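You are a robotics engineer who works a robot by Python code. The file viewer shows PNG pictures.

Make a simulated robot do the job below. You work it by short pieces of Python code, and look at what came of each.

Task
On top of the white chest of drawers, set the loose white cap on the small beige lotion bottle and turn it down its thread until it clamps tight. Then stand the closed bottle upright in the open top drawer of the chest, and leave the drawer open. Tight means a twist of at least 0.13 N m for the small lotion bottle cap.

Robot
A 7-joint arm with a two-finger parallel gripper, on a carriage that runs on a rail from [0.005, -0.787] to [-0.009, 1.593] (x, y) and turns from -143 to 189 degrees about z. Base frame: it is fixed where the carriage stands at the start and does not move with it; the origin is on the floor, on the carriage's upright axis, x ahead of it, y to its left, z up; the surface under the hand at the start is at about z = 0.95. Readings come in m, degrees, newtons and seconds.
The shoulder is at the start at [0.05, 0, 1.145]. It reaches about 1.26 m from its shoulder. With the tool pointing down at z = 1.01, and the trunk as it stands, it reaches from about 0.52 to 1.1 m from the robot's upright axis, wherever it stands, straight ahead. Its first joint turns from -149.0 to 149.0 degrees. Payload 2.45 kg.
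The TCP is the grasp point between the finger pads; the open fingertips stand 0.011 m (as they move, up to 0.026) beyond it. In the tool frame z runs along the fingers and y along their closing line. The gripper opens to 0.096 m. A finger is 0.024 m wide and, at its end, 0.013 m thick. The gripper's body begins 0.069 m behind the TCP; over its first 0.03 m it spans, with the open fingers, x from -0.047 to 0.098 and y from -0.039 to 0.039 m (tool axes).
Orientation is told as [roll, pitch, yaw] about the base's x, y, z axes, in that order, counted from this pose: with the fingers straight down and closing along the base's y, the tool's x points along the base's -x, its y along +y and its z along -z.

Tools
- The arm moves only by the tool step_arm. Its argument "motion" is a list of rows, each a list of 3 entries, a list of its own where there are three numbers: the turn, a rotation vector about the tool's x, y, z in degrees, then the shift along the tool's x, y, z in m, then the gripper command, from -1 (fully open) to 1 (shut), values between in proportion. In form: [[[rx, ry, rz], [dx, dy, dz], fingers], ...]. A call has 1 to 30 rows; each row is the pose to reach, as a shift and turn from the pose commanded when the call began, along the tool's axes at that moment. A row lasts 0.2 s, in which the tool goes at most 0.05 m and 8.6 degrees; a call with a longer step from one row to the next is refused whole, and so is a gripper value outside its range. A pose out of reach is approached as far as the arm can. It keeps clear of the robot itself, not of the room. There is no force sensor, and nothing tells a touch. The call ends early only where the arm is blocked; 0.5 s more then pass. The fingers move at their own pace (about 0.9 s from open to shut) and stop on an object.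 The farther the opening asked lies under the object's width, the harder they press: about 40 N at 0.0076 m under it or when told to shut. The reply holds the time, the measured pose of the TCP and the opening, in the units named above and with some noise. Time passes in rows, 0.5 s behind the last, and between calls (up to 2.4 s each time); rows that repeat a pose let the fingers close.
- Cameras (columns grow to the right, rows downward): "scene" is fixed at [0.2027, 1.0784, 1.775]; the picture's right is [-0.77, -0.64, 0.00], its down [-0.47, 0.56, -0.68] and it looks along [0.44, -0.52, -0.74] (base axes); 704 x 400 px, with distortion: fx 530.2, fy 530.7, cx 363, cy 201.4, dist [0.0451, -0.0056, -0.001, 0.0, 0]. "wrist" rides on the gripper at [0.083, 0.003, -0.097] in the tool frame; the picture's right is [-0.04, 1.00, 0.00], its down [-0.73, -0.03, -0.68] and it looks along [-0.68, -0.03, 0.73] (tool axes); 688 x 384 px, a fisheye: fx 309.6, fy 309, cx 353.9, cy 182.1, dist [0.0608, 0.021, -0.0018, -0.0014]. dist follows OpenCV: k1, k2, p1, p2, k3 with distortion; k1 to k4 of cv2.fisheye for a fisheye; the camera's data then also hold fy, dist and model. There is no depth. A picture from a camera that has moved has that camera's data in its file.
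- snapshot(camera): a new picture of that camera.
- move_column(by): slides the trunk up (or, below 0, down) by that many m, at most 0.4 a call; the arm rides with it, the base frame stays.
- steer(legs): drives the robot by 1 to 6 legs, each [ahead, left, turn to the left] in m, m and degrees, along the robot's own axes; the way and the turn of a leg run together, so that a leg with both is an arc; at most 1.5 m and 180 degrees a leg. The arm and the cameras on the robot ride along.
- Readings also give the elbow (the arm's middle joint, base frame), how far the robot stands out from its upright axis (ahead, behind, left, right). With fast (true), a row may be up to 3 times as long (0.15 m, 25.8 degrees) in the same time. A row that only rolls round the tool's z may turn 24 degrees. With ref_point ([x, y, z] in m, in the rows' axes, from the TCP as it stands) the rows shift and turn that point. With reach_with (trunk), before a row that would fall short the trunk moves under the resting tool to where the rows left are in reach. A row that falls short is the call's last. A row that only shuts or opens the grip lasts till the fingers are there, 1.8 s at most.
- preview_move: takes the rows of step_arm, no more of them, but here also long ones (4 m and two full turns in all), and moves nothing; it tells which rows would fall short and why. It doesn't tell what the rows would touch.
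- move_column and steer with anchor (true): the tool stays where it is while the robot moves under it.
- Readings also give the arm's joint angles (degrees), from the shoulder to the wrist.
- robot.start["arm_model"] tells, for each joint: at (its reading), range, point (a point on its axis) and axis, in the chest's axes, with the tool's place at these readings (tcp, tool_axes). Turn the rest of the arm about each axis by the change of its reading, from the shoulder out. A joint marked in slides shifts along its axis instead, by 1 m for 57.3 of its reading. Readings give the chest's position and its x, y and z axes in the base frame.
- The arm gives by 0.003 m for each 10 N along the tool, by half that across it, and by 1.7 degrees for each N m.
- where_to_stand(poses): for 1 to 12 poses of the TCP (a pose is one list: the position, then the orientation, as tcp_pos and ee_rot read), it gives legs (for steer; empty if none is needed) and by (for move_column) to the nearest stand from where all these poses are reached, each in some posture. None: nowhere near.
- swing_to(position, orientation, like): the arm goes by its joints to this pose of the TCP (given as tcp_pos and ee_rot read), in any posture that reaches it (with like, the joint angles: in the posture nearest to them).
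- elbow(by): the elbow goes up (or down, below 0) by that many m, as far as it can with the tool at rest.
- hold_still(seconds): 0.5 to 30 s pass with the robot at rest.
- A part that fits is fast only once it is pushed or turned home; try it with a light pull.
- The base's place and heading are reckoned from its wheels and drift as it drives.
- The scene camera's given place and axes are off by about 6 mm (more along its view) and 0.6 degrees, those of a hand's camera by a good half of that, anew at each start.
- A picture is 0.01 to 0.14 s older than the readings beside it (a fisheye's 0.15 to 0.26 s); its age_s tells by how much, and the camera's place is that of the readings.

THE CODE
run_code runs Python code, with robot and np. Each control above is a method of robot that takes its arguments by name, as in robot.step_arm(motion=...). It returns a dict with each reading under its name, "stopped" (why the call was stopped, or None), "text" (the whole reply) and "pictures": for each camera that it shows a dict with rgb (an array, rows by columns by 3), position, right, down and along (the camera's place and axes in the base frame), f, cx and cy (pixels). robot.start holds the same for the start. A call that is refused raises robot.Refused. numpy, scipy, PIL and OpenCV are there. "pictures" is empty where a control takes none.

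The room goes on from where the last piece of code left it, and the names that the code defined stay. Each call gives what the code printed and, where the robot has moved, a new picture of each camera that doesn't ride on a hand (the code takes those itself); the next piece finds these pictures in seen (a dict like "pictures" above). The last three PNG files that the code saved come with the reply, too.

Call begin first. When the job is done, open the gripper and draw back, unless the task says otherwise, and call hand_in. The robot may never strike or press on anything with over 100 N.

Request:
begin()

```text
The code runs in /workdir/runs/start0.
clock: 0.0
tcp_pos: [0.6952, 0.3118, 1.1852]
ee_rot: [0.1, 0.0, 0.1]
grip_width: 0.0956
joint angles: [-25.9, 109.7, 8.6, 8.6, 0.0, -109.7, 25.9]
elbow: [0.6063, 0.2699, 1.3678]
trunk travel left (down, up): [-0.65, 0.06]
robot x, y, heading: [0.0016, -0.0035, 0.1]
stands out: [0.744, 0.219, 1.804, 0.997]
chest position: [-0.0003, 0.0008, 1.1447]
chest axes: [[1.0, 0.0, 0.0], [0.0, 1.0, 0.0], [0.0, 0.0, 1.0]]
at 0 s; pictures: scene
```

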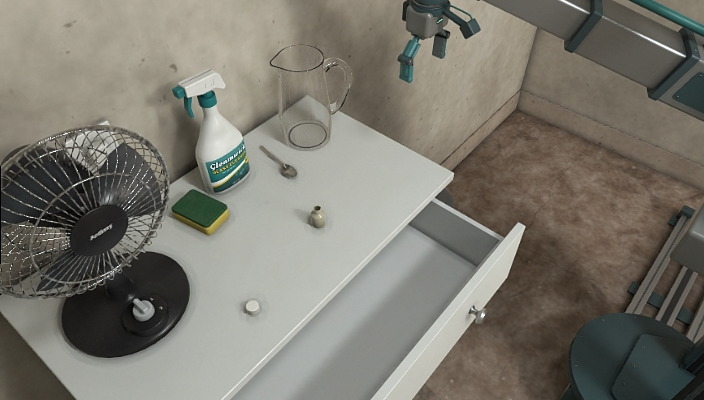

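```python
import pprint
s=robot.start
for k,v in s.items():
    if k!='pictures': print(k, v if k!='text' else '')
print({k:{a:b for a,b in v.items() if a!='rgb'} for k,v in s['pictures'].items()})
r=robot.snapshot(camera='wrist')
print(r['text'])
print({k:{a:b for a,b in v.items() if a!='rgb'} for k,v in r['pictures'].items()})
from PIL import Image
Image.fromarray(r['pictures']['wrist']['rgb']).resize((1376,768),Image.LANCZOS).save('w.png')
Image.fromarray(s['pictures']['scene']['rgb']).resize((1408,800),Image.LANCZOS).save('s.png')
```

```text
stopped None
text 
clock 0.0
tcp_pos [0.6952, 0.3118, 1.1852]
ee_rot [0.1, 0.0, 0.1]
grip_width 0.0956
joint angles [-25.9, 109.7, 8.6, 8.6, 0.0, -109.7, 25.9]
elbow [0.6063, 0.2699, 1.3678]
trunk travel left (down, up) [-0.65, 0.06]
robot x, y, heading [0.0016, -0.0035, 0.1]
stands out [0.744, 0.219, 1.804, 0.997]
chest position [-0.0003, 0.0008, 1.1447]
chest axes [[1.0, 0.0, 0.0], [0.0, 1.0, 0.0], [0.0, 0.0, 1.0]]
arm_model {'at': [-25.86, 109.72, 8.61, 8.61, -0.01, -109.72, 25.86], 'range': [[-147.0, 147.0], [38.0, 138.0], [0.0, 17.0], [0.0, 17.0], [-164.0, 164.0], [-115.0, 115.0], [-172.0, 172.0]], 'point': [[0.05, 0.0, -0.13], [0.05, 0.0, 0.0], [0.4653, 0.2013, 0.1655], [0.6096, 0.2712, 0.2229], [0.6096, 0.2712, 0.2229], [0.6943, 0.3123, 0.2567], [0.6943, 0.3123, 0.1917]], 'axis': [[0.0, 0.0, -1.0], [0.4362, -0.8999, 0.0], [0.8471, 0.4106, 0.3375], [0.8471, 0.4106, 0.3375], [0.8471, 0.4106, 0.3375], [0.4362, -0.8999, 0.0001], [0.0001, -0.0001, -1.0]], 'slides': [False, False, True, True, False, False, False], 'tcp': [0.6943, 0.3123, 0.0401], 'tool_axes': [[-1.0, 0.0, -0.0001], [0.0, 1.0, -0.0001], [0.0001, -0.0001, -1.0]]}
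{'scene': {'position': array([0.2027, 1.0784, 1.775 ]), 'right': array([-0.765, -0.644,  0.   ]), 'down': array([-0.4738,  0.5627, -0.6774]), 'along': array([ 0.4363, -0.5182, -0.7356]), 'f': 530.2, 'cx': 363.0, 'cy': 201.4, 'fy': 530.7, 'dist': array([ 0.0451, -0.0056, -0.001 ,  0.    ,  0.    ]), 'model': 'radial', 'age_s': 0.025}, 'wrist': {'position': array([0.6116, 0.3162, 1.2814]), 'right': array([3.920e-02, 9.992e-01, 8.000e-04]), 'down': array([ 0.7327, -0.0293,  0.68  ]), 'along': array([ 0.6794, -0.0261, -0.7333]), 'f': 309.6, 'cx': 353.9, 'cy': 182.1, 'fy': 309.0, 'dist': array([ 0.0608,  0.021 , -0.0018, -0.0014]), 'model': 'fisheye', 'age_s': 0.16}}
taken
{'wrist': {'position': array([0.6116, 0.3162, 1.2814]), 'right': array([3.920e-02, 9.992e-01, 8.000e-04]), 'down': array([ 0.7327, -0.0293,  0.68  ]), 'along': array([ 0.6794, -0.0261, -0.7333]), 'f': 309.6, 'cx': 353.9, 'cy': 182.1, 'fy': 309.0, 'dist': array([ 0.0608,  0.021 , -0.0018, -0.0014]), 'model': 'fisheye', 'age_s': 0.16}}
at 0 s; pictures: w.png, s.png
```

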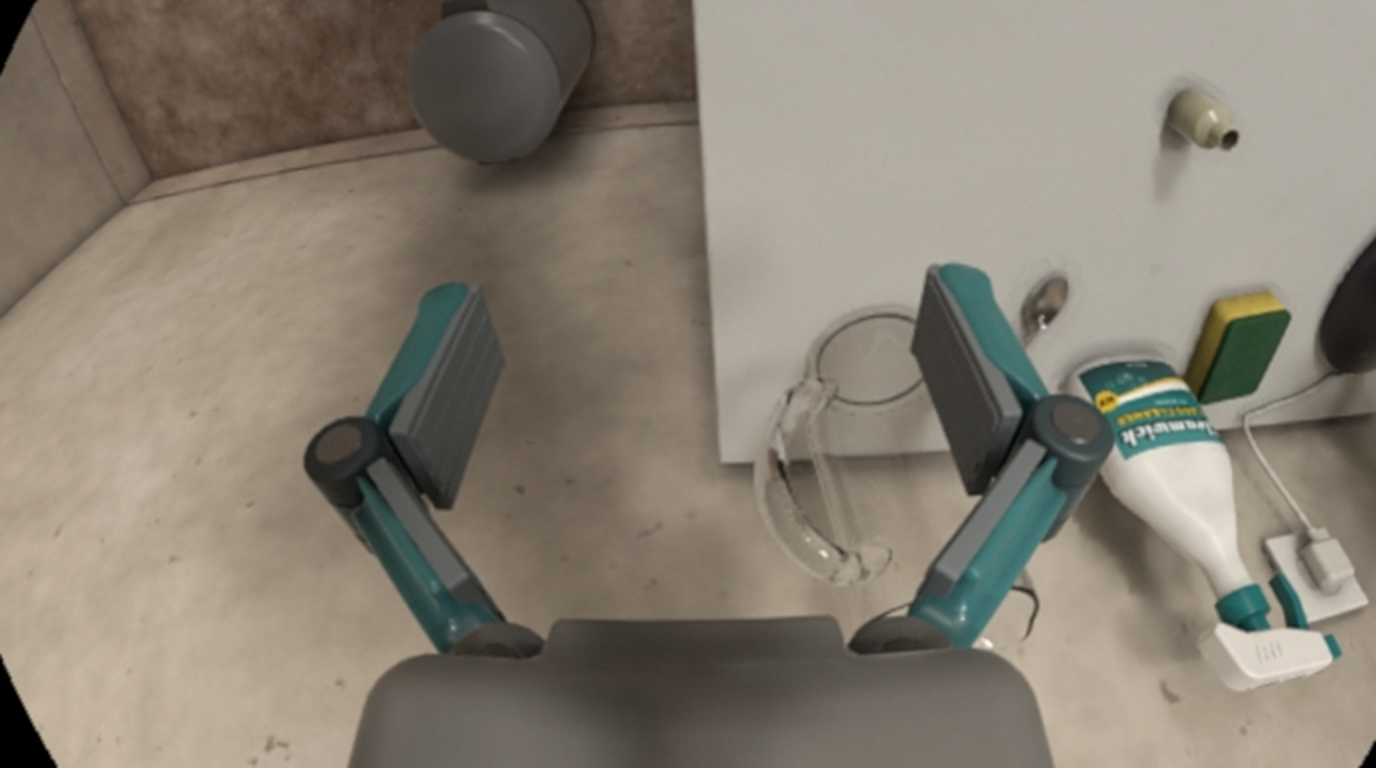

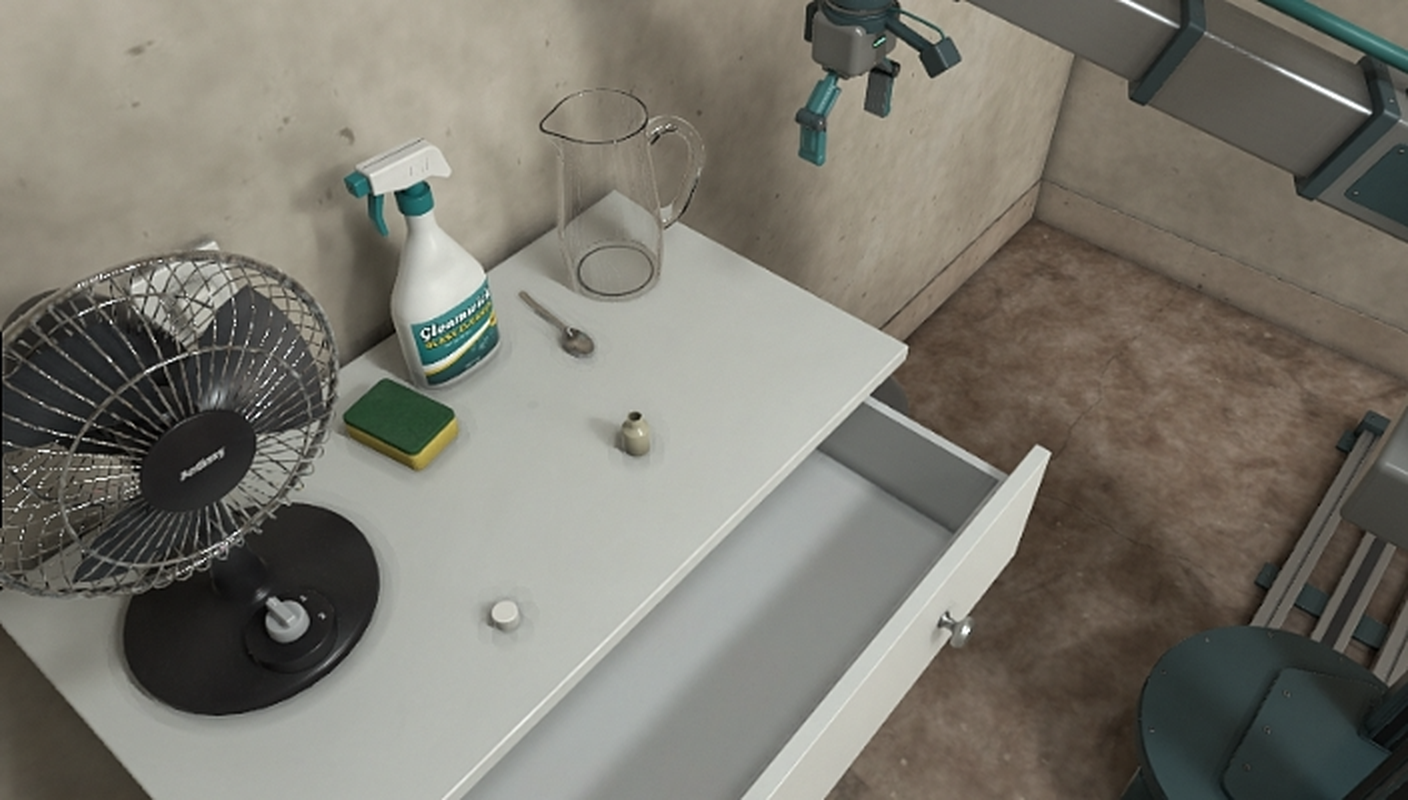

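```python
import cv2
from scipy.spatial.transform import Rotation as Rot
def K(p): return np.array([[p['f'],0,p['cx']],[0,p['fy'],p['cy']],[0,0,1.]])
def Rc(p): return np.array([p['right'],p['down'],p['along']]).T
def ray(p,u,v):
    pt=np.array([[[u,v]]],float)
    if p['model']=='fisheye': q=cv2.fisheye.undistortPoints(pt,K(p),np.array(p['dist'],float))
    else: q=cv2.undistortPoints(pt,K(p),np.array(p['dist'],float))
    d=Rc(p)@np.array([q[0,0,0],q[0,0,1],1.]); return np.array(p['position']),d/np.linalg.norm(d)
def onz(p,u,v,z):
    o,d=ray(p,u,v); return o+d*(z-o[2])/d[2]
def proj(p,X):
    X=np.atleast_2d(np.array(X,float)); c=(X-np.array(p['position']))@Rc(p)
    if p['model']=='fisheye': q,_=cv2.fisheye.projectPoints(c.reshape(-1,1,3),np.zeros(3),np.zeros(3),K(p),np.array(p['dist'],float))
    else: q,_=cv2.projectPoints(c.reshape(-1,1,3),np.zeros(3),np.zeros(3),K(p),np.array(p['dist'],float))
    return q.reshape(-1,2)
def tri(obs):
    A=np.zeros((3,3));b=np.zeros(3);rs=[]
    for p,u,v in obs:
        o,d=ray(p,u,v);M=np.eye(3)-np.outer(d,d);A+=M;b+=M@o;rs.append((o,M))
    X=np.linalg.solve(A,b); return X,[float(np.linalg.norm(M@(X-o))) for o,M in rs]
def crop(p,u,v,h,name,sc=8,flip=False):
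    im=Image.fromarray(p['rgb']).crop((int(u-h),int(v-h),int(u+h),int(v+h))).resize((2*h*sc,2*h*sc),Image.BICUBIC)
    im.save(name); return im
S0=s['pictures']['scene'];W0=r['pictures']['wrist']
np.set_printoptions(precision=4,suppress=True)
print('mouth',tri([(S0,317.5,207.8),(W0,614.5,69)]))
print('corner back',tri([(S0,307.5,95),(W0,361,231)]))
for n,(u,v) in dict(cap=(252,310),bot=(317.5,222),corner=(453,174),cornerb=(307.5,95),edge=(222,399)).items(): print(n,onz(S0,u,v,0.95))
crop(S0,317,216,30,'a.png',12);crop(S0,252,307,30,'b.png',12);crop(W0,600,60,40,'c.png',10)
```

```text
mouth (array([0.7154, 0.6039, 1.0006]), [0.003311940783014473, 0.0033119407830144746])
corner back (array([1.0327, 0.3116, 0.9552]), [0.003154590070815559, 0.0031545900708157414])
cap [0.6741 0.8244 0.95  ]
bot [0.7263 0.6008 0.95  ]
corner [0.5925 0.3056 0.95  ]
cornerb [1.0424 0.3039 0.95  ]
edge [0.5902 0.9609 0.95  ]
at 0 s; pictures: a.png, b.png, c.png
```

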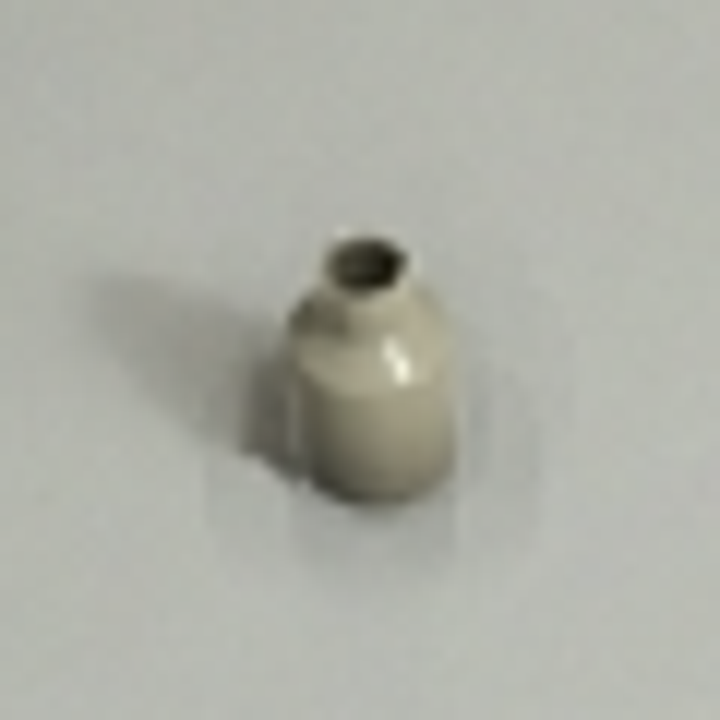

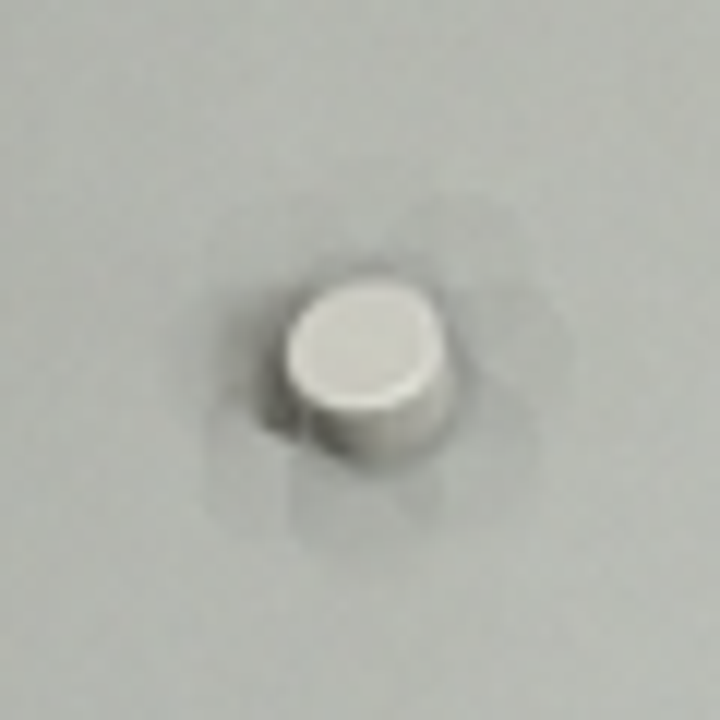

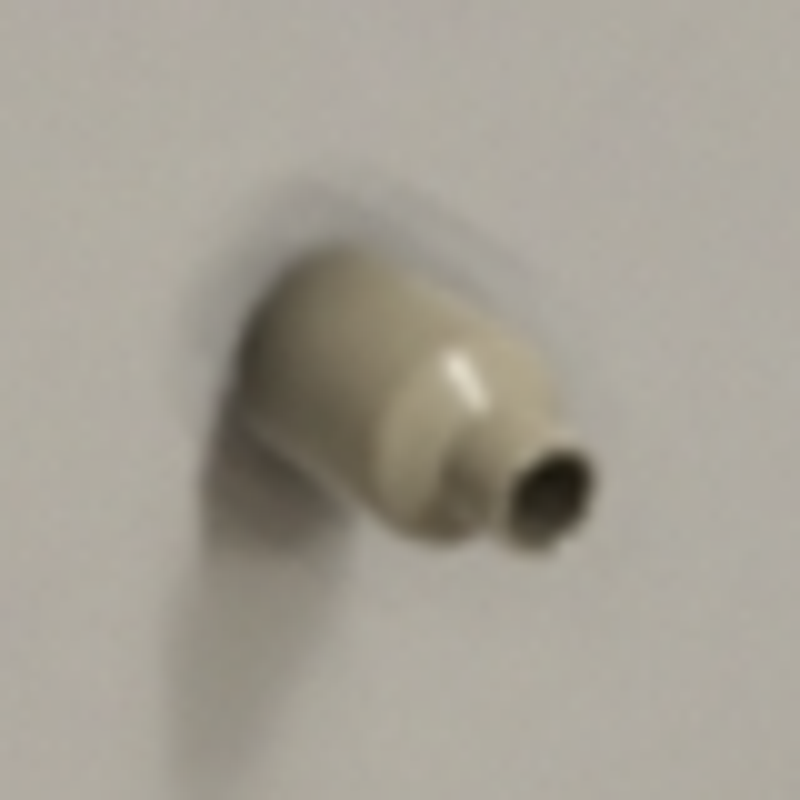

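```python
R0=np.diag([-1.,1,-1])
def Rof(e): return Rot.from_euler('xyz',e,degrees=True).as_matrix()@R0
def eof(R): return Rot.from_matrix(R@R0.T).as_euler('xyz',degrees=True)
def show(r): print({k:r[k] for k in ['clock','tcp_pos','ee_rot','grip_width','joint angles','stopped','robot x, y, heading','trunk travel left (down, up)'] if k in r})
for n,(u,v,z) in dict(fanbase=(126,305,0.96),spray=(226,180,0.95),sponge=(200,212,0.97),jug=(308,136,0.95)).items(): print(n,onz(S0,u,v,z))
print(robot.where_to_stand(poses=[[0.72,0.6,1.0,0,0,0],[0.675,0.825,0.96,0,0,0],[0.5,0.6,0.85,0,0,0]]))
r=robot.steer(legs=[[0,0.42,0]],anchor=True); print(r['text'])
```

```text
fanbase [0.8452 0.9616 0.96  ]
spray [0.9624 0.6418 0.95  ]
sponge [0.913  0.7455 0.97  ]
jug [0.9285 0.4198 0.95  ]
{'stopped': None, 'text': 'legs: [[-0.0018, 0.3056, 0.0]]\nby: 0.0', 'legs': [[-0.0018, 0.3056, 0.0]], 'by': 0.0, 'pictures': {}}
clock: 9.2
tcp_pos: [0.6945, 0.3188, 1.184]
ee_rot: [0.1, 0.0, 0.2]
grip_width: 0.0956
joint angles: [9.5, 111.4, 7.0, 7.0, 0.0, -111.4, -9.5]
elbow: [0.6004, 0.3332, 1.3634]
trunk travel left (down, up): [-0.65, 0.06]
robot x, y, heading: [-0.0032, 0.4264, 0.0]
stands out: [0.744, 0.218, 1.377, 1.424]
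chest position: [-0.0027, 0.4261, 1.1461]
chest axes: [[1.0, 0.0008, 0.0], [-0.0008, 1.0, 0.0], [0.0, 0.0, 1.0]]
at 9 s; pictures: scene
```

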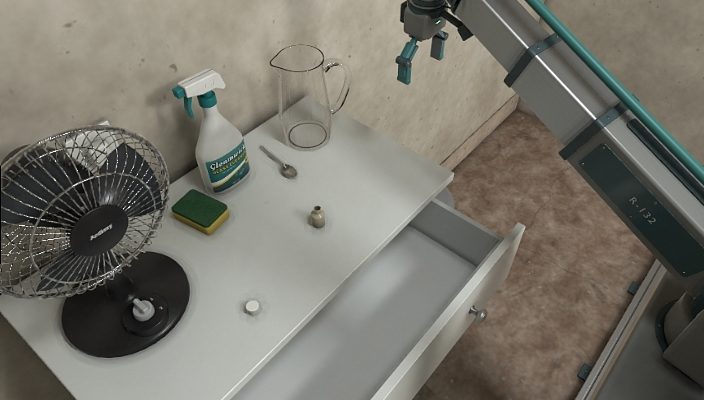

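```python
class St: pass
st=St(); st.p=np.array(r['tcp_pos']); st.R=Rof(r['ee_rot']); st.g=-1.; st.last=r
def gw(w): return float(np.clip(1-2*w/0.096,-1,1))
def send(poses,**kw):
    # poses: list of (p,R,g) absolute
    out=None
    for i in range(0,len(poses),30):
        ch=poses[i:i+30]
        rows=[[ [float(x) for x in Rot.from_matrix(st.R.T@R).as_rotvec(degrees=True)], [float(x) for x in st.R.T@(p-st.p)], float(g)] for p,R,g in ch]
        out=robot.step_arm(motion=rows,**kw); st.last=out
        st.p,st.R,st.g=np.array(ch[-1][0]),ch[-1][1],ch[-1][2]
        if out['stopped']:
            print('STOPPED',out['text']); st.p=np.array(out['tcp_pos']); st.R=Rof(out['ee_rot']); break
    return out
def path(p0,Ra,p1,Rb,g,step=0.025,astep=7):
    rv=Rot.from_matrix(Ra.T@Rb).as_rotvec()
    n=max(1,int(np.ceil(max(np.linalg.norm(p1-p0)/step,np.degrees(np.linalg.norm(rv))/astep))))
    return [(p0+(p1-p0)*t,Ra@Rot.from_rotvec(rv*t).as_matrix(),g) for t in np.arange(1,n+1)/n]
def go(p=None,e=None,g=None,step=0.025,astep=7,hold=1,q=False):
    p=st.p if p is None else np.array(p,float); R=st.R if e is None else Rof(e); g=st.g if g is None else g
    ps=path(st.p,st.R,p,R,g,step,astep); ps+= [ps[-1]]*hold
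    o=send(ps)
    if not q: print(o['clock'],o['tcp_pos'],o['ee_rot'],o['grip_width'],o['joint angles'],o['stopped'])
    return o
def snap(c='wrist',name=None,sc=2):
    o=robot.snapshot(camera=c); p=o['pictures'][c]
    if name: Image.fromarray(p['rgb']).resize((p['rgb'].shape[1]*sc,p['rgb'].shape[0]*sc),Image.LANCZOS).save(name)
    return p
o=go([0.70,0.60,1.15],[0,0,0])
W1=snap('wrist','w.png'); print({a:b for a,b in W1.items() if a!='rgb'})
```

```text
12.2 [0.7021, 0.6, 1.1518] [0.0, 0.0, 0.1] 0.0956 [-14.9, 108.2, 7.2, 7.2, -0.1, -108.3, 14.9] None
{'position': array([0.6184, 0.6038, 1.2475]), 'right': array([ 0.0395,  0.9992, -0.0007]), 'down': array([ 0.7349, -0.0286,  0.6776]), 'along': array([ 0.677 , -0.0273, -0.7355]), 'f': 309.6, 'cx': 353.9, 'cy': 182.1, 'fy': 309.0, 'dist': array([ 0.0608,  0.021 , -0.0018, -0.0014]), 'model': 'fisheye', 'age_s': 0.163}
at 12 s; pictures: scene, w.png
```

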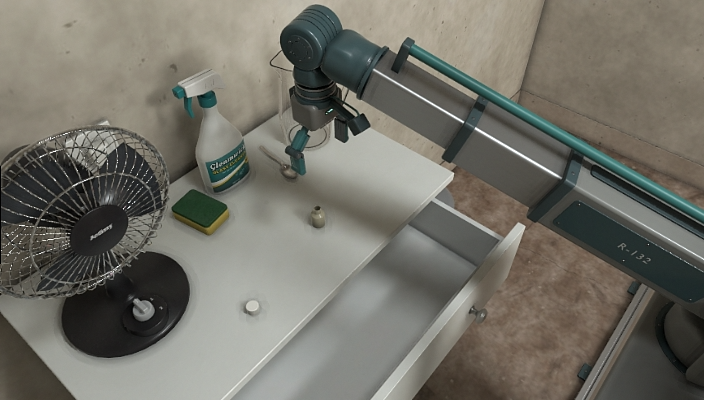

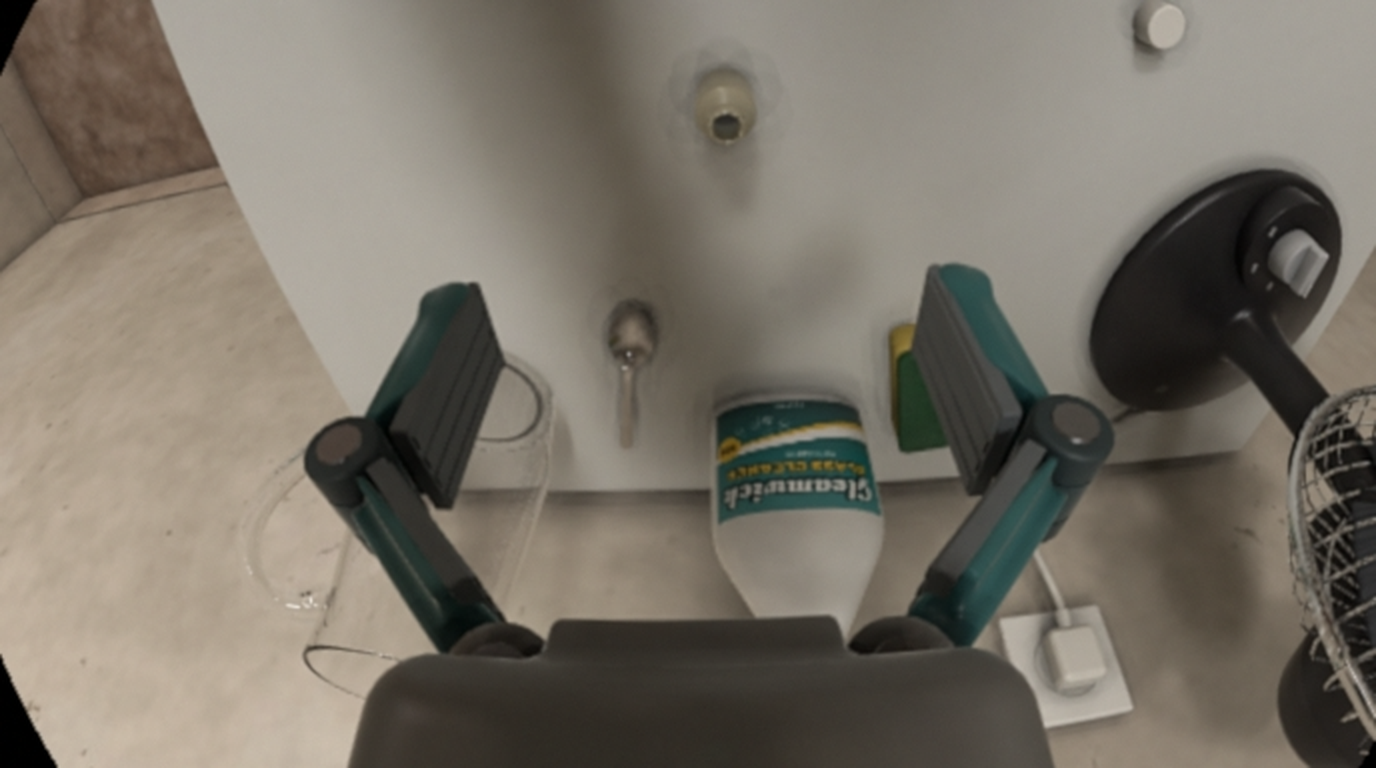

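```python
def read(n=5,dt=0.5):
    rs=[robot.hold_still(seconds=dt) for i in range(n)]
    P=np.array([x['tcp_pos'] for x in rs]);E=np.array([x['ee_rot'] for x in rs]);J=np.array([x['joint angles'] for x in rs])
    return P,E,J,rs
P,E,J,rs=read(6); print(P,E,J,[x['clock'] for x in rs],sep='\n')
o=go([0.70,0.60,1.07],[0,0,0]); W2=snap('wrist','w.png')
crop(W2,363,100,50,'a.png',8)
print({a:b for a,b in W2.items() if a!='rgb'})
```

```text
[[0.702  0.6001 1.1515]
 [0.702  0.6001 1.1516]
 [0.7021 0.6001 1.1516]
 [0.702  0.6001 1.1516]
 [0.7021 0.6001 1.1516]
 [0.702  0.6001 1.1516]]
[[0.1 0.  0.1]
 [0.1 0.  0.1]
 [0.1 0.  0.1]
 [0.1 0.  0.1]
 [0.1 0.  0.1]
 [0.1 0.  0.1]]
[[ -14.9  108.2    7.2    7.2    0.  -108.2   14.9]
 [ -14.9  108.2    7.2    7.2    0.  -108.2   14.9]
 [ -14.9  108.2    7.2    7.2    0.  -108.2   14.9]
 [ -14.9  108.2    7.2    7.2    0.  -108.2   14.9]
 [ -14.9  108.2    7.2    7.2    0.  -108.2   14.9]
 [ -14.9  108.2    7.2    7.2    0.  -108.2   14.9]]
[12.7, 13.2, 13.7, 14.2, 14.8, 15.3]
16.5 [0.6978, 0.5999, 1.0708] [0.1, 0.0, 0.1] 0.0956 [-14.8, 102.0, 6.6, 6.6, 0.0, -102.0, 14.8] None
{'position': array([0.6157, 0.6028, 1.1677]), 'right': array([0.039 , 0.9992, 0.0002]), 'down': array([ 0.7344, -0.0287,  0.6782]), 'along': array([ 0.6777, -0.0263, -0.7349]), 'f': 309.6, 'cx': 353.9, 'cy': 182.1, 'fy': 309.0, 'dist': array([ 0.0608,  0.021 , -0.0018, -0.0014]), 'model': 'fisheye', 'age_s': 0.161}
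at 17 s; pictures: scene, w.png, a.png
```

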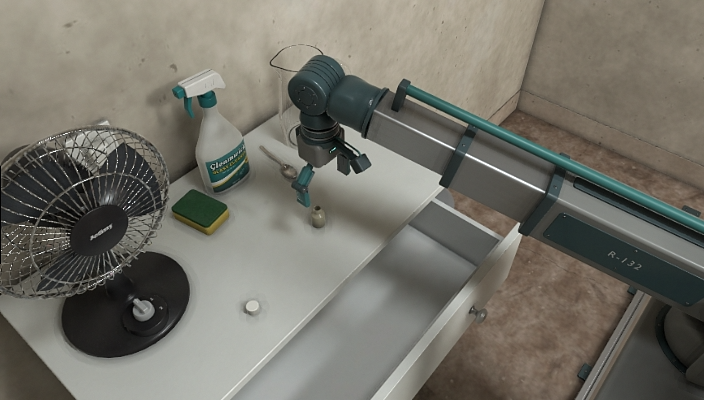

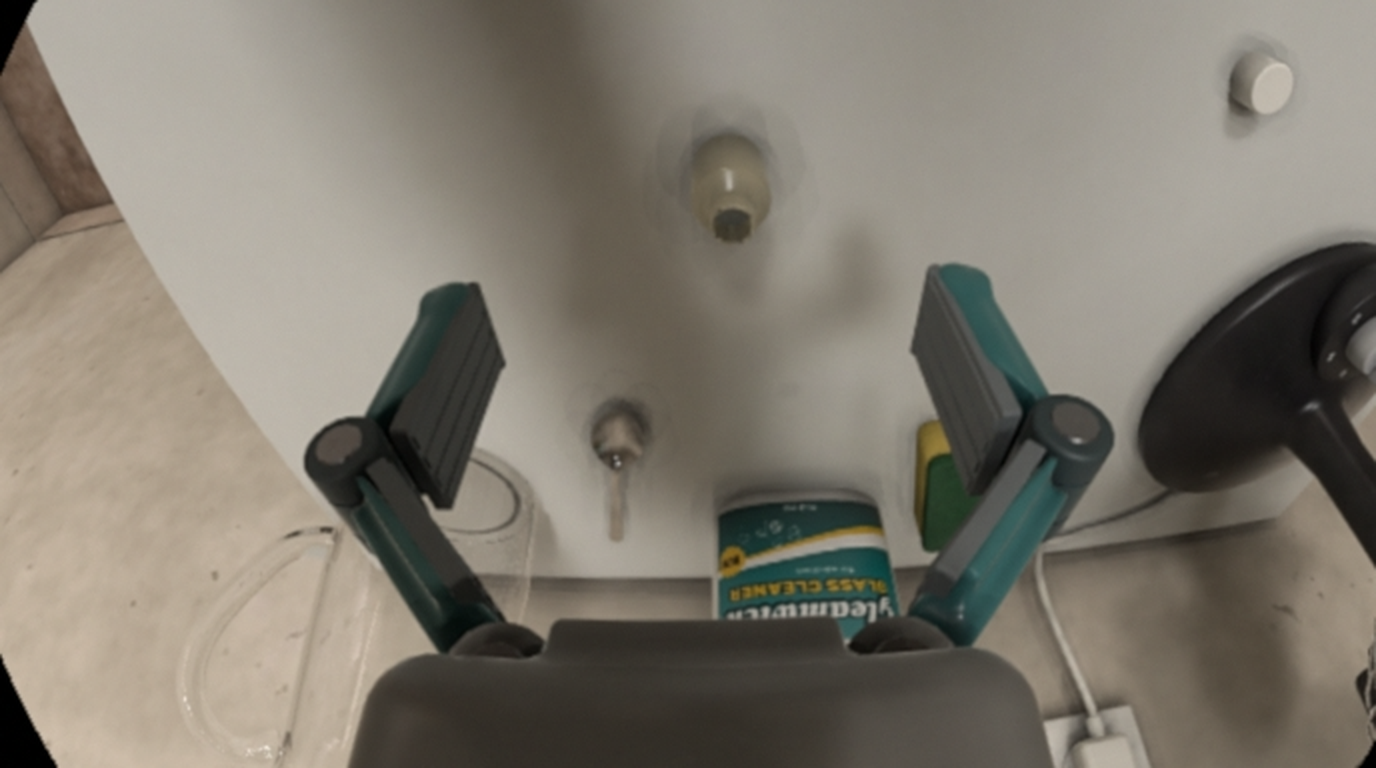

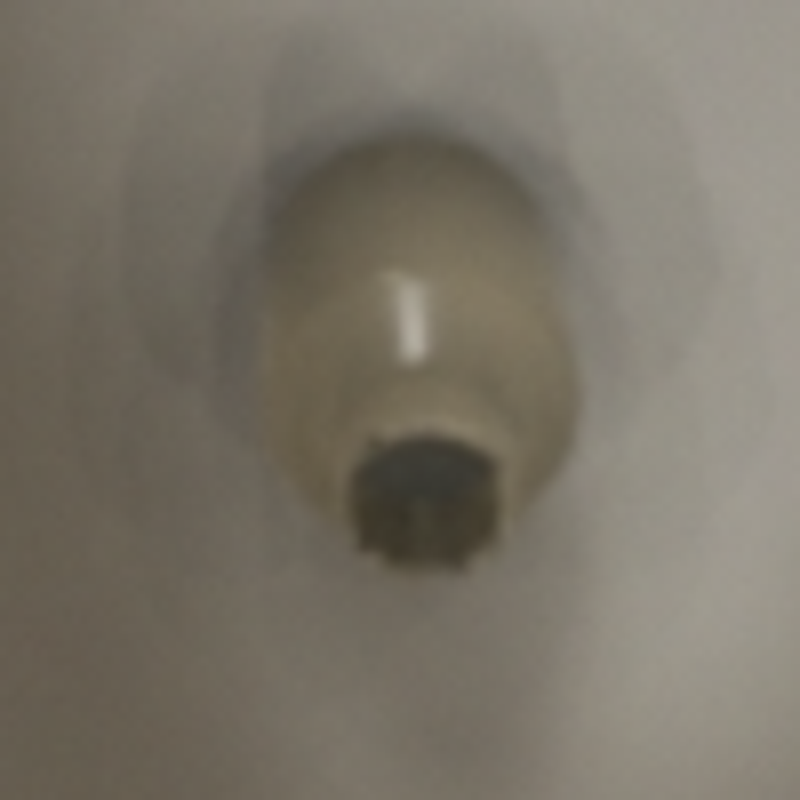

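```python
def meas(): return np.array(st.last['tcp_pos']),Rof(st.last['ee_rot'])
def fine(p,e=None,tol=0.0004,n=5,gain=0.8,q=False):
    p=np.array(p,float)
    for i in range(n):
        mp,mR=meas(); d=p-mp
        if np.abs(d).max()<tol: break
        send([(st.p+gain*d,st.R,st.g)]*2)
    o=st.last
    if not q: print('fine',i,o['tcp_pos'],o['ee_rot'],'cmd',st.p)
    return o
print(tri([(W1,363,63),(W2,366.2,112.6),(S0,317.5,207.8)]))
print(tri([(W1,363,63),(W2,366.2,112.6),(W0,614.5,69)]))
V={}
for yaw in [0,-60,-120,60,120]:
    if yaw==60: go([0.717,0.603,1.05],[0,0,0],astep=8,q=True)
    o=go([0.717,0.603,1.05],[0,0,yaw],astep=8,hold=3); V[yaw]=(snap('wrist'),o)
go([0.717,0.603,1.05],[0,0,0],astep=8)
ims=[]
for yaw,(p,o) in V.items():
    ims.append(np.array(crop(p,365,130,50,'a.png',6)))
ims.append(ims[0]*0)
Image.fromarray(np.vstack([np.hstack(ims[:3]),np.hstack(ims[3:])])).save('a.png')
```

```text
(array([0.7112, 0.6073, 1.0066]), [0.0011155165220055967, 0.0025361927348940606, 0.0036001001312990295])
(array([0.7142, 0.6071, 0.9957]), [0.00040871084828057426, 0.0005391267714675287, 0.0003925967462912613])
17.6 [0.7164, 0.603, 1.0509] [0.1, 0.0, 0.1] 0.0956 [-14.7, 100.0, 7.0, 7.0, 0.0, -100.1, 14.7] None
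19.9 [0.7169, 0.603, 1.049] [-0.1, 0.0, -60.1] 0.0956 [-14.8, 100.0, 7.0, 7.0, -0.1, -100.0, 74.9] None
22.2 [0.7165, 0.6029, 1.051] [0.0, -0.1, -120.3] 0.0956 [-14.7, 100.0, 7.0, 7.0, 0.0, -100.2, 135.0] None
28.0 [0.7168, 0.6027, 1.0507] [0.0, -0.1, 59.7] 0.0956 [-14.6, 100.0, 7.0, 7.0, 0.1, -100.0, -45.0] None
30.3 [0.7167, 0.604, 1.0516] [0.1, -0.1, 119.8] 0.0956 [-14.7, 100.1, 7.0, 7.0, 0.1, -100.2, -105.0] None
33.9 [0.7152, 0.6034, 1.0506] [-0.1, -0.2, -0.3] 0.0956 [-14.8, 100.0, 7.0, 7.0, -0.1, -99.9, 15.0] None
at 34 s; pictures: scene, a.png
```

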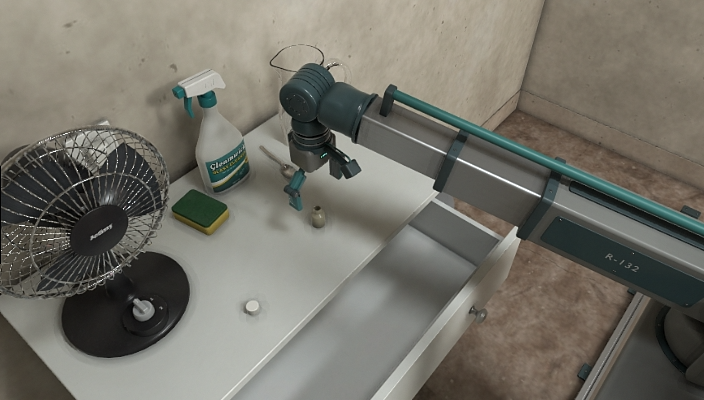

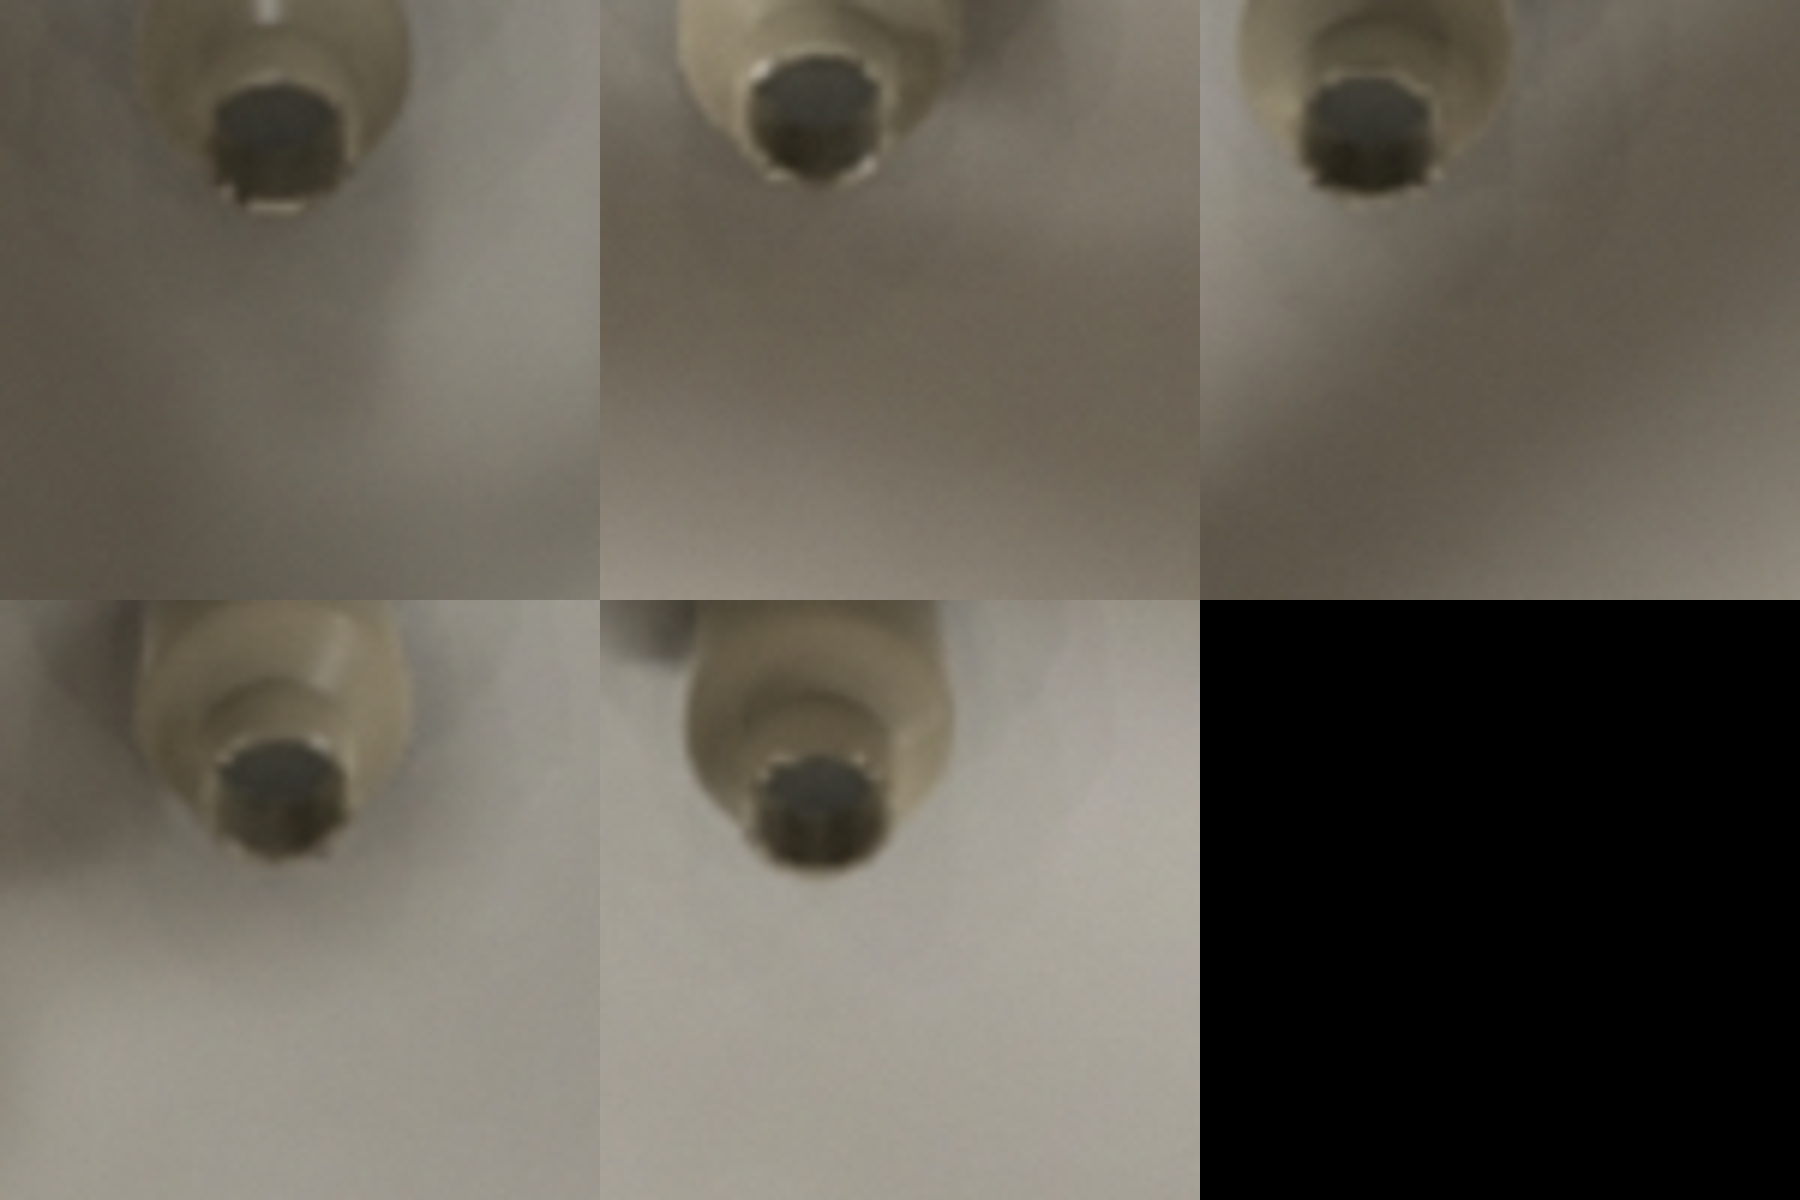

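```python
from scipy import ndimage as ndi
from scipy.optimize import least_squares
def darkblob(p,u,v,h=16,fr=0.5):
    g=p['rgb'].astype(float).mean(2); u0,v0=int(u-h),int(v-h); c=g[v0:v0+2*h,u0:u0+2*h]
    c=cv2.resize(c,None,fx=4,fy=4,interpolation=cv2.INTER_CUBIC)
    lo=np.percentile(c,8);hi=np.percentile(c,70); m=c<lo+fr*(hi-lo)
    l,n=ndi.label(m); k=l[4*h,4*h]; m=ndi.binary_fill_holes(l==k)
    m=ndi.binary_opening(m,iterations=4)
    y,x=np.nonzero(m); return u0+(x.mean()+.5)/4-.5, v0+(y.mean()+.5)/4-.5, 2*np.sqrt(m.sum()/np.pi)/4
guess={0:(278,143),-60:(216,117),-120:(168,136),60:(281,199),120:(220,212)}
obs=[]
for y,(a,b) in guess.items():
    u,v=315+a/6-.5,80+b/6-.5; d=darkblob(V[y][0],u,v); print(y,u,v,d); obs.append((V[y][0],u,v))
print(tri(obs))
obs+=[(W1,362.7,62.6),(W2,365.8,112.1)]
print(tri(obs))
Image.fromarray(np.vstack([np.hstack([V[0][0]['rgb'],V[-60][0]['rgb']]),np.hstack([V[-120][0]['rgb'],V[60][0]['rgb']]),np.hstack([V[120][0]['rgb'],W2['rgb']])])).save('a.png')
```

```text
0 360.8333333333333 103.33333333333333 (np.float64(360.3803947368421), np.float64(103.5273245614035), np.float64(21.29768972944957))
-60 350.5 99.0 (np.float64(350.5483923578751), np.float64(99.28236253494875), np.float64(20.66236034058087))
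-120 342.5 102.16666666666667 (np.float64(342.59920597632026), np.float64(102.45764423980455), np.float64(20.577456745088487))
60 361.3333333333333 112.66666666666666 (np.float64(361.1652000741015), np.float64(112.6369025565024), np.float64(20.725809788884618))
120 351.1666666666667 114.83333333333334 (np.float64(351.1006331542594), np.float64(114.8972563315426), np.float64(20.365602905327385))
(array([0.7145, 0.6084, 0.9979]), [0.0010126989763225328, 0.0015789864720980097, 0.0015349486470407723, 0.0013444855089909575, 0.0017602699923962137])
(array([0.7142, 0.6079, 0.9974]), [0.0006602082961994251, 0.0014070376172714775, 0.0014005052406767852, 0.0016968953742453048, 0.0023221711804071884, 0.0011982961784879277, 0.001596559759921074])
at 34 s; pictures: a.png
```

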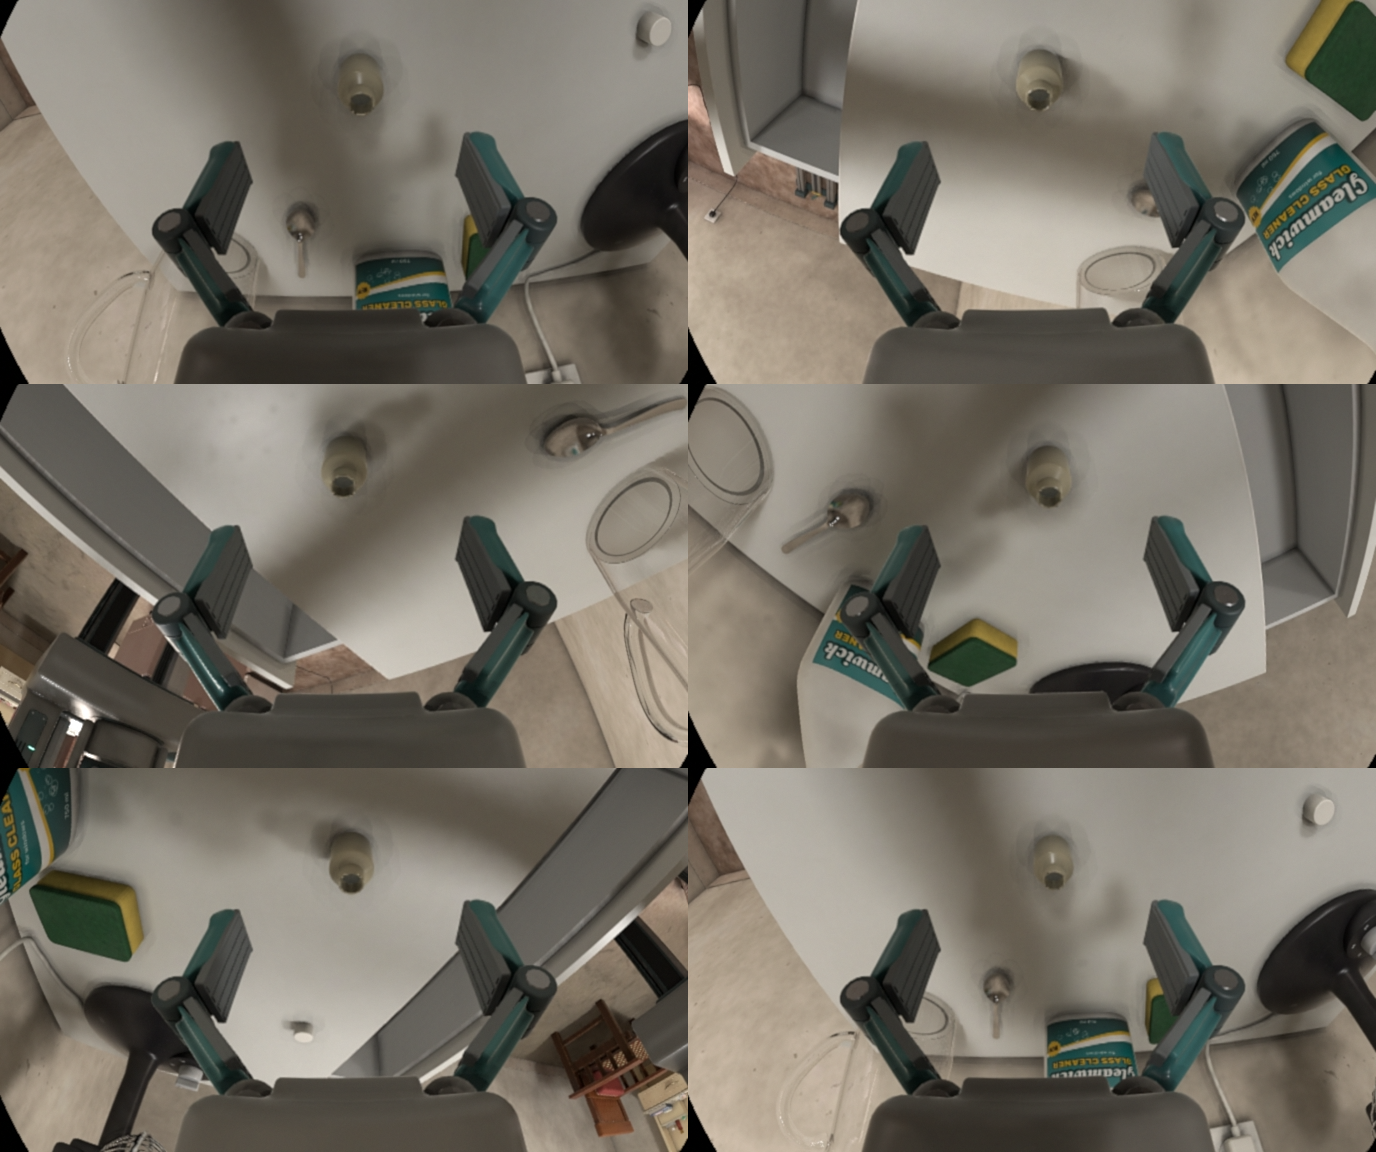

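```python
def ony(p,u,v,y):
    o,d=ray(p,u,v); return o+d*(y-o[1])/d[1]
def onx(p,u,v,x):
    o,d=ray(p,u,v); return o+d*(x-o[0])/d[0]
for y in [0.94,0.96,0.98,1.0]: print('hub',ony(S0,100,231,y))
for x in [0.70,0.74,0.78]:
    print(x,[onx(S0,u,v,x) for u,v in [(168,185),(95,125),(50,297),(150,240),(150,143)]])
print('cage in W1',[ray(W1,u,v)[1] for u,v in [(645,245),(660,200),(655,310)]],W1['position'])
ims=[np.array(crop(p,u,v,20,'a.png',12)) for p,u,v in [(W1,580,20),(W2,631,42),(V[0][0],654,29),(V[120][0],302,264)]]
Image.fromarray(np.hstack(ims)).save('a.png')
```

```text
hub [0.8389 0.94   1.1489]
hub [0.7469 0.96   1.2393]
hub [0.655  0.98   1.3298]
hub [0.5631 1.     1.4203]
0.7 [array([0.7   , 0.8742, 1.2883]), array([0.7   , 0.9232, 1.416 ]), array([0.7   , 1.051 , 1.2407]), array([0.7   , 0.9233, 1.2232]), array([0.7   , 0.8759, 1.36  ])]
0.74 [array([0.74  , 0.8577, 1.2492]), array([0.74  , 0.9107, 1.3871]), array([0.74  , 1.0489, 1.1978]), array([0.74  , 0.9108, 1.1788]), array([0.74  , 0.8596, 1.3266])]
0.78 [array([0.78  , 0.8413, 1.21  ]), array([0.78  , 0.8982, 1.3582]), array([0.78  , 1.0467, 1.1548]), array([0.78  , 0.8983, 1.1345]), array([0.78  , 0.8434, 1.2932])]
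cage in W1 [array([ 0.5706,  0.7467, -0.3417]), array([ 0.4713,  0.7813, -0.4092]), array([ 0.6453,  0.7405, -0.1877])] [0.6184 0.6038 1.2475]
at 34 s; pictures: a.png
```

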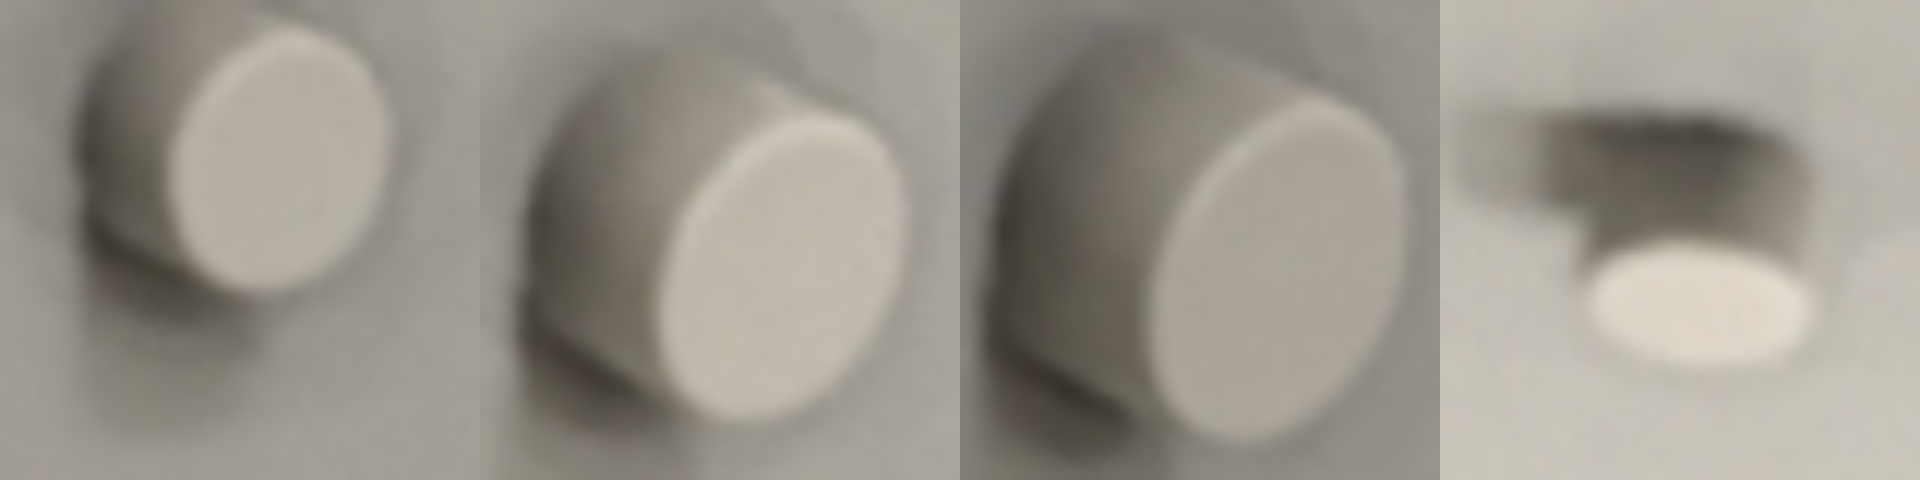

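```python
capobs=[(W1,582.8,13.0),(W2,635.75,43.75),(V[0][0],659.9,31.0),(V[120][0],303.2,268.9)]
print(tri(capobs))
go([0.68,0.603,1.16],[0,0,0])
go([0.66,0.64,1.2],[0,-42,60],hold=3); F1=snap('wrist','a.png')
go([0.58,0.76,1.2],[0,-42,40],hold=3); F2=snap('wrist','b.png')
```

```text
(array([0.6651, 0.8252, 0.9634]), [0.0007781715754926239, 0.0015314061751017043, 0.0003956740337768375, 0.0022180740683121715])
35.5 [0.6805, 0.6044, 1.1609] [-0.1, -0.2, -0.2] 0.0956 [-15.6, 109.4, 6.8, 6.8, -0.1, -109.3, 15.8] None
38.4 [0.66, 0.6412, 1.2003] [-0.2, -42.1, 60.0] 0.0956 [-9.3, 111.6, 3.7, 3.7, 31.3, -82.8, -46.4] None
40.3 [0.5805, 0.76, 1.202] [-0.4, -42.2, 40.0] 0.0956 [-29.8, 114.0, 2.0, 2.0, 6.7, -72.3, -9.6] None
at 40 s; pictures: scene, a.png, b.png
```

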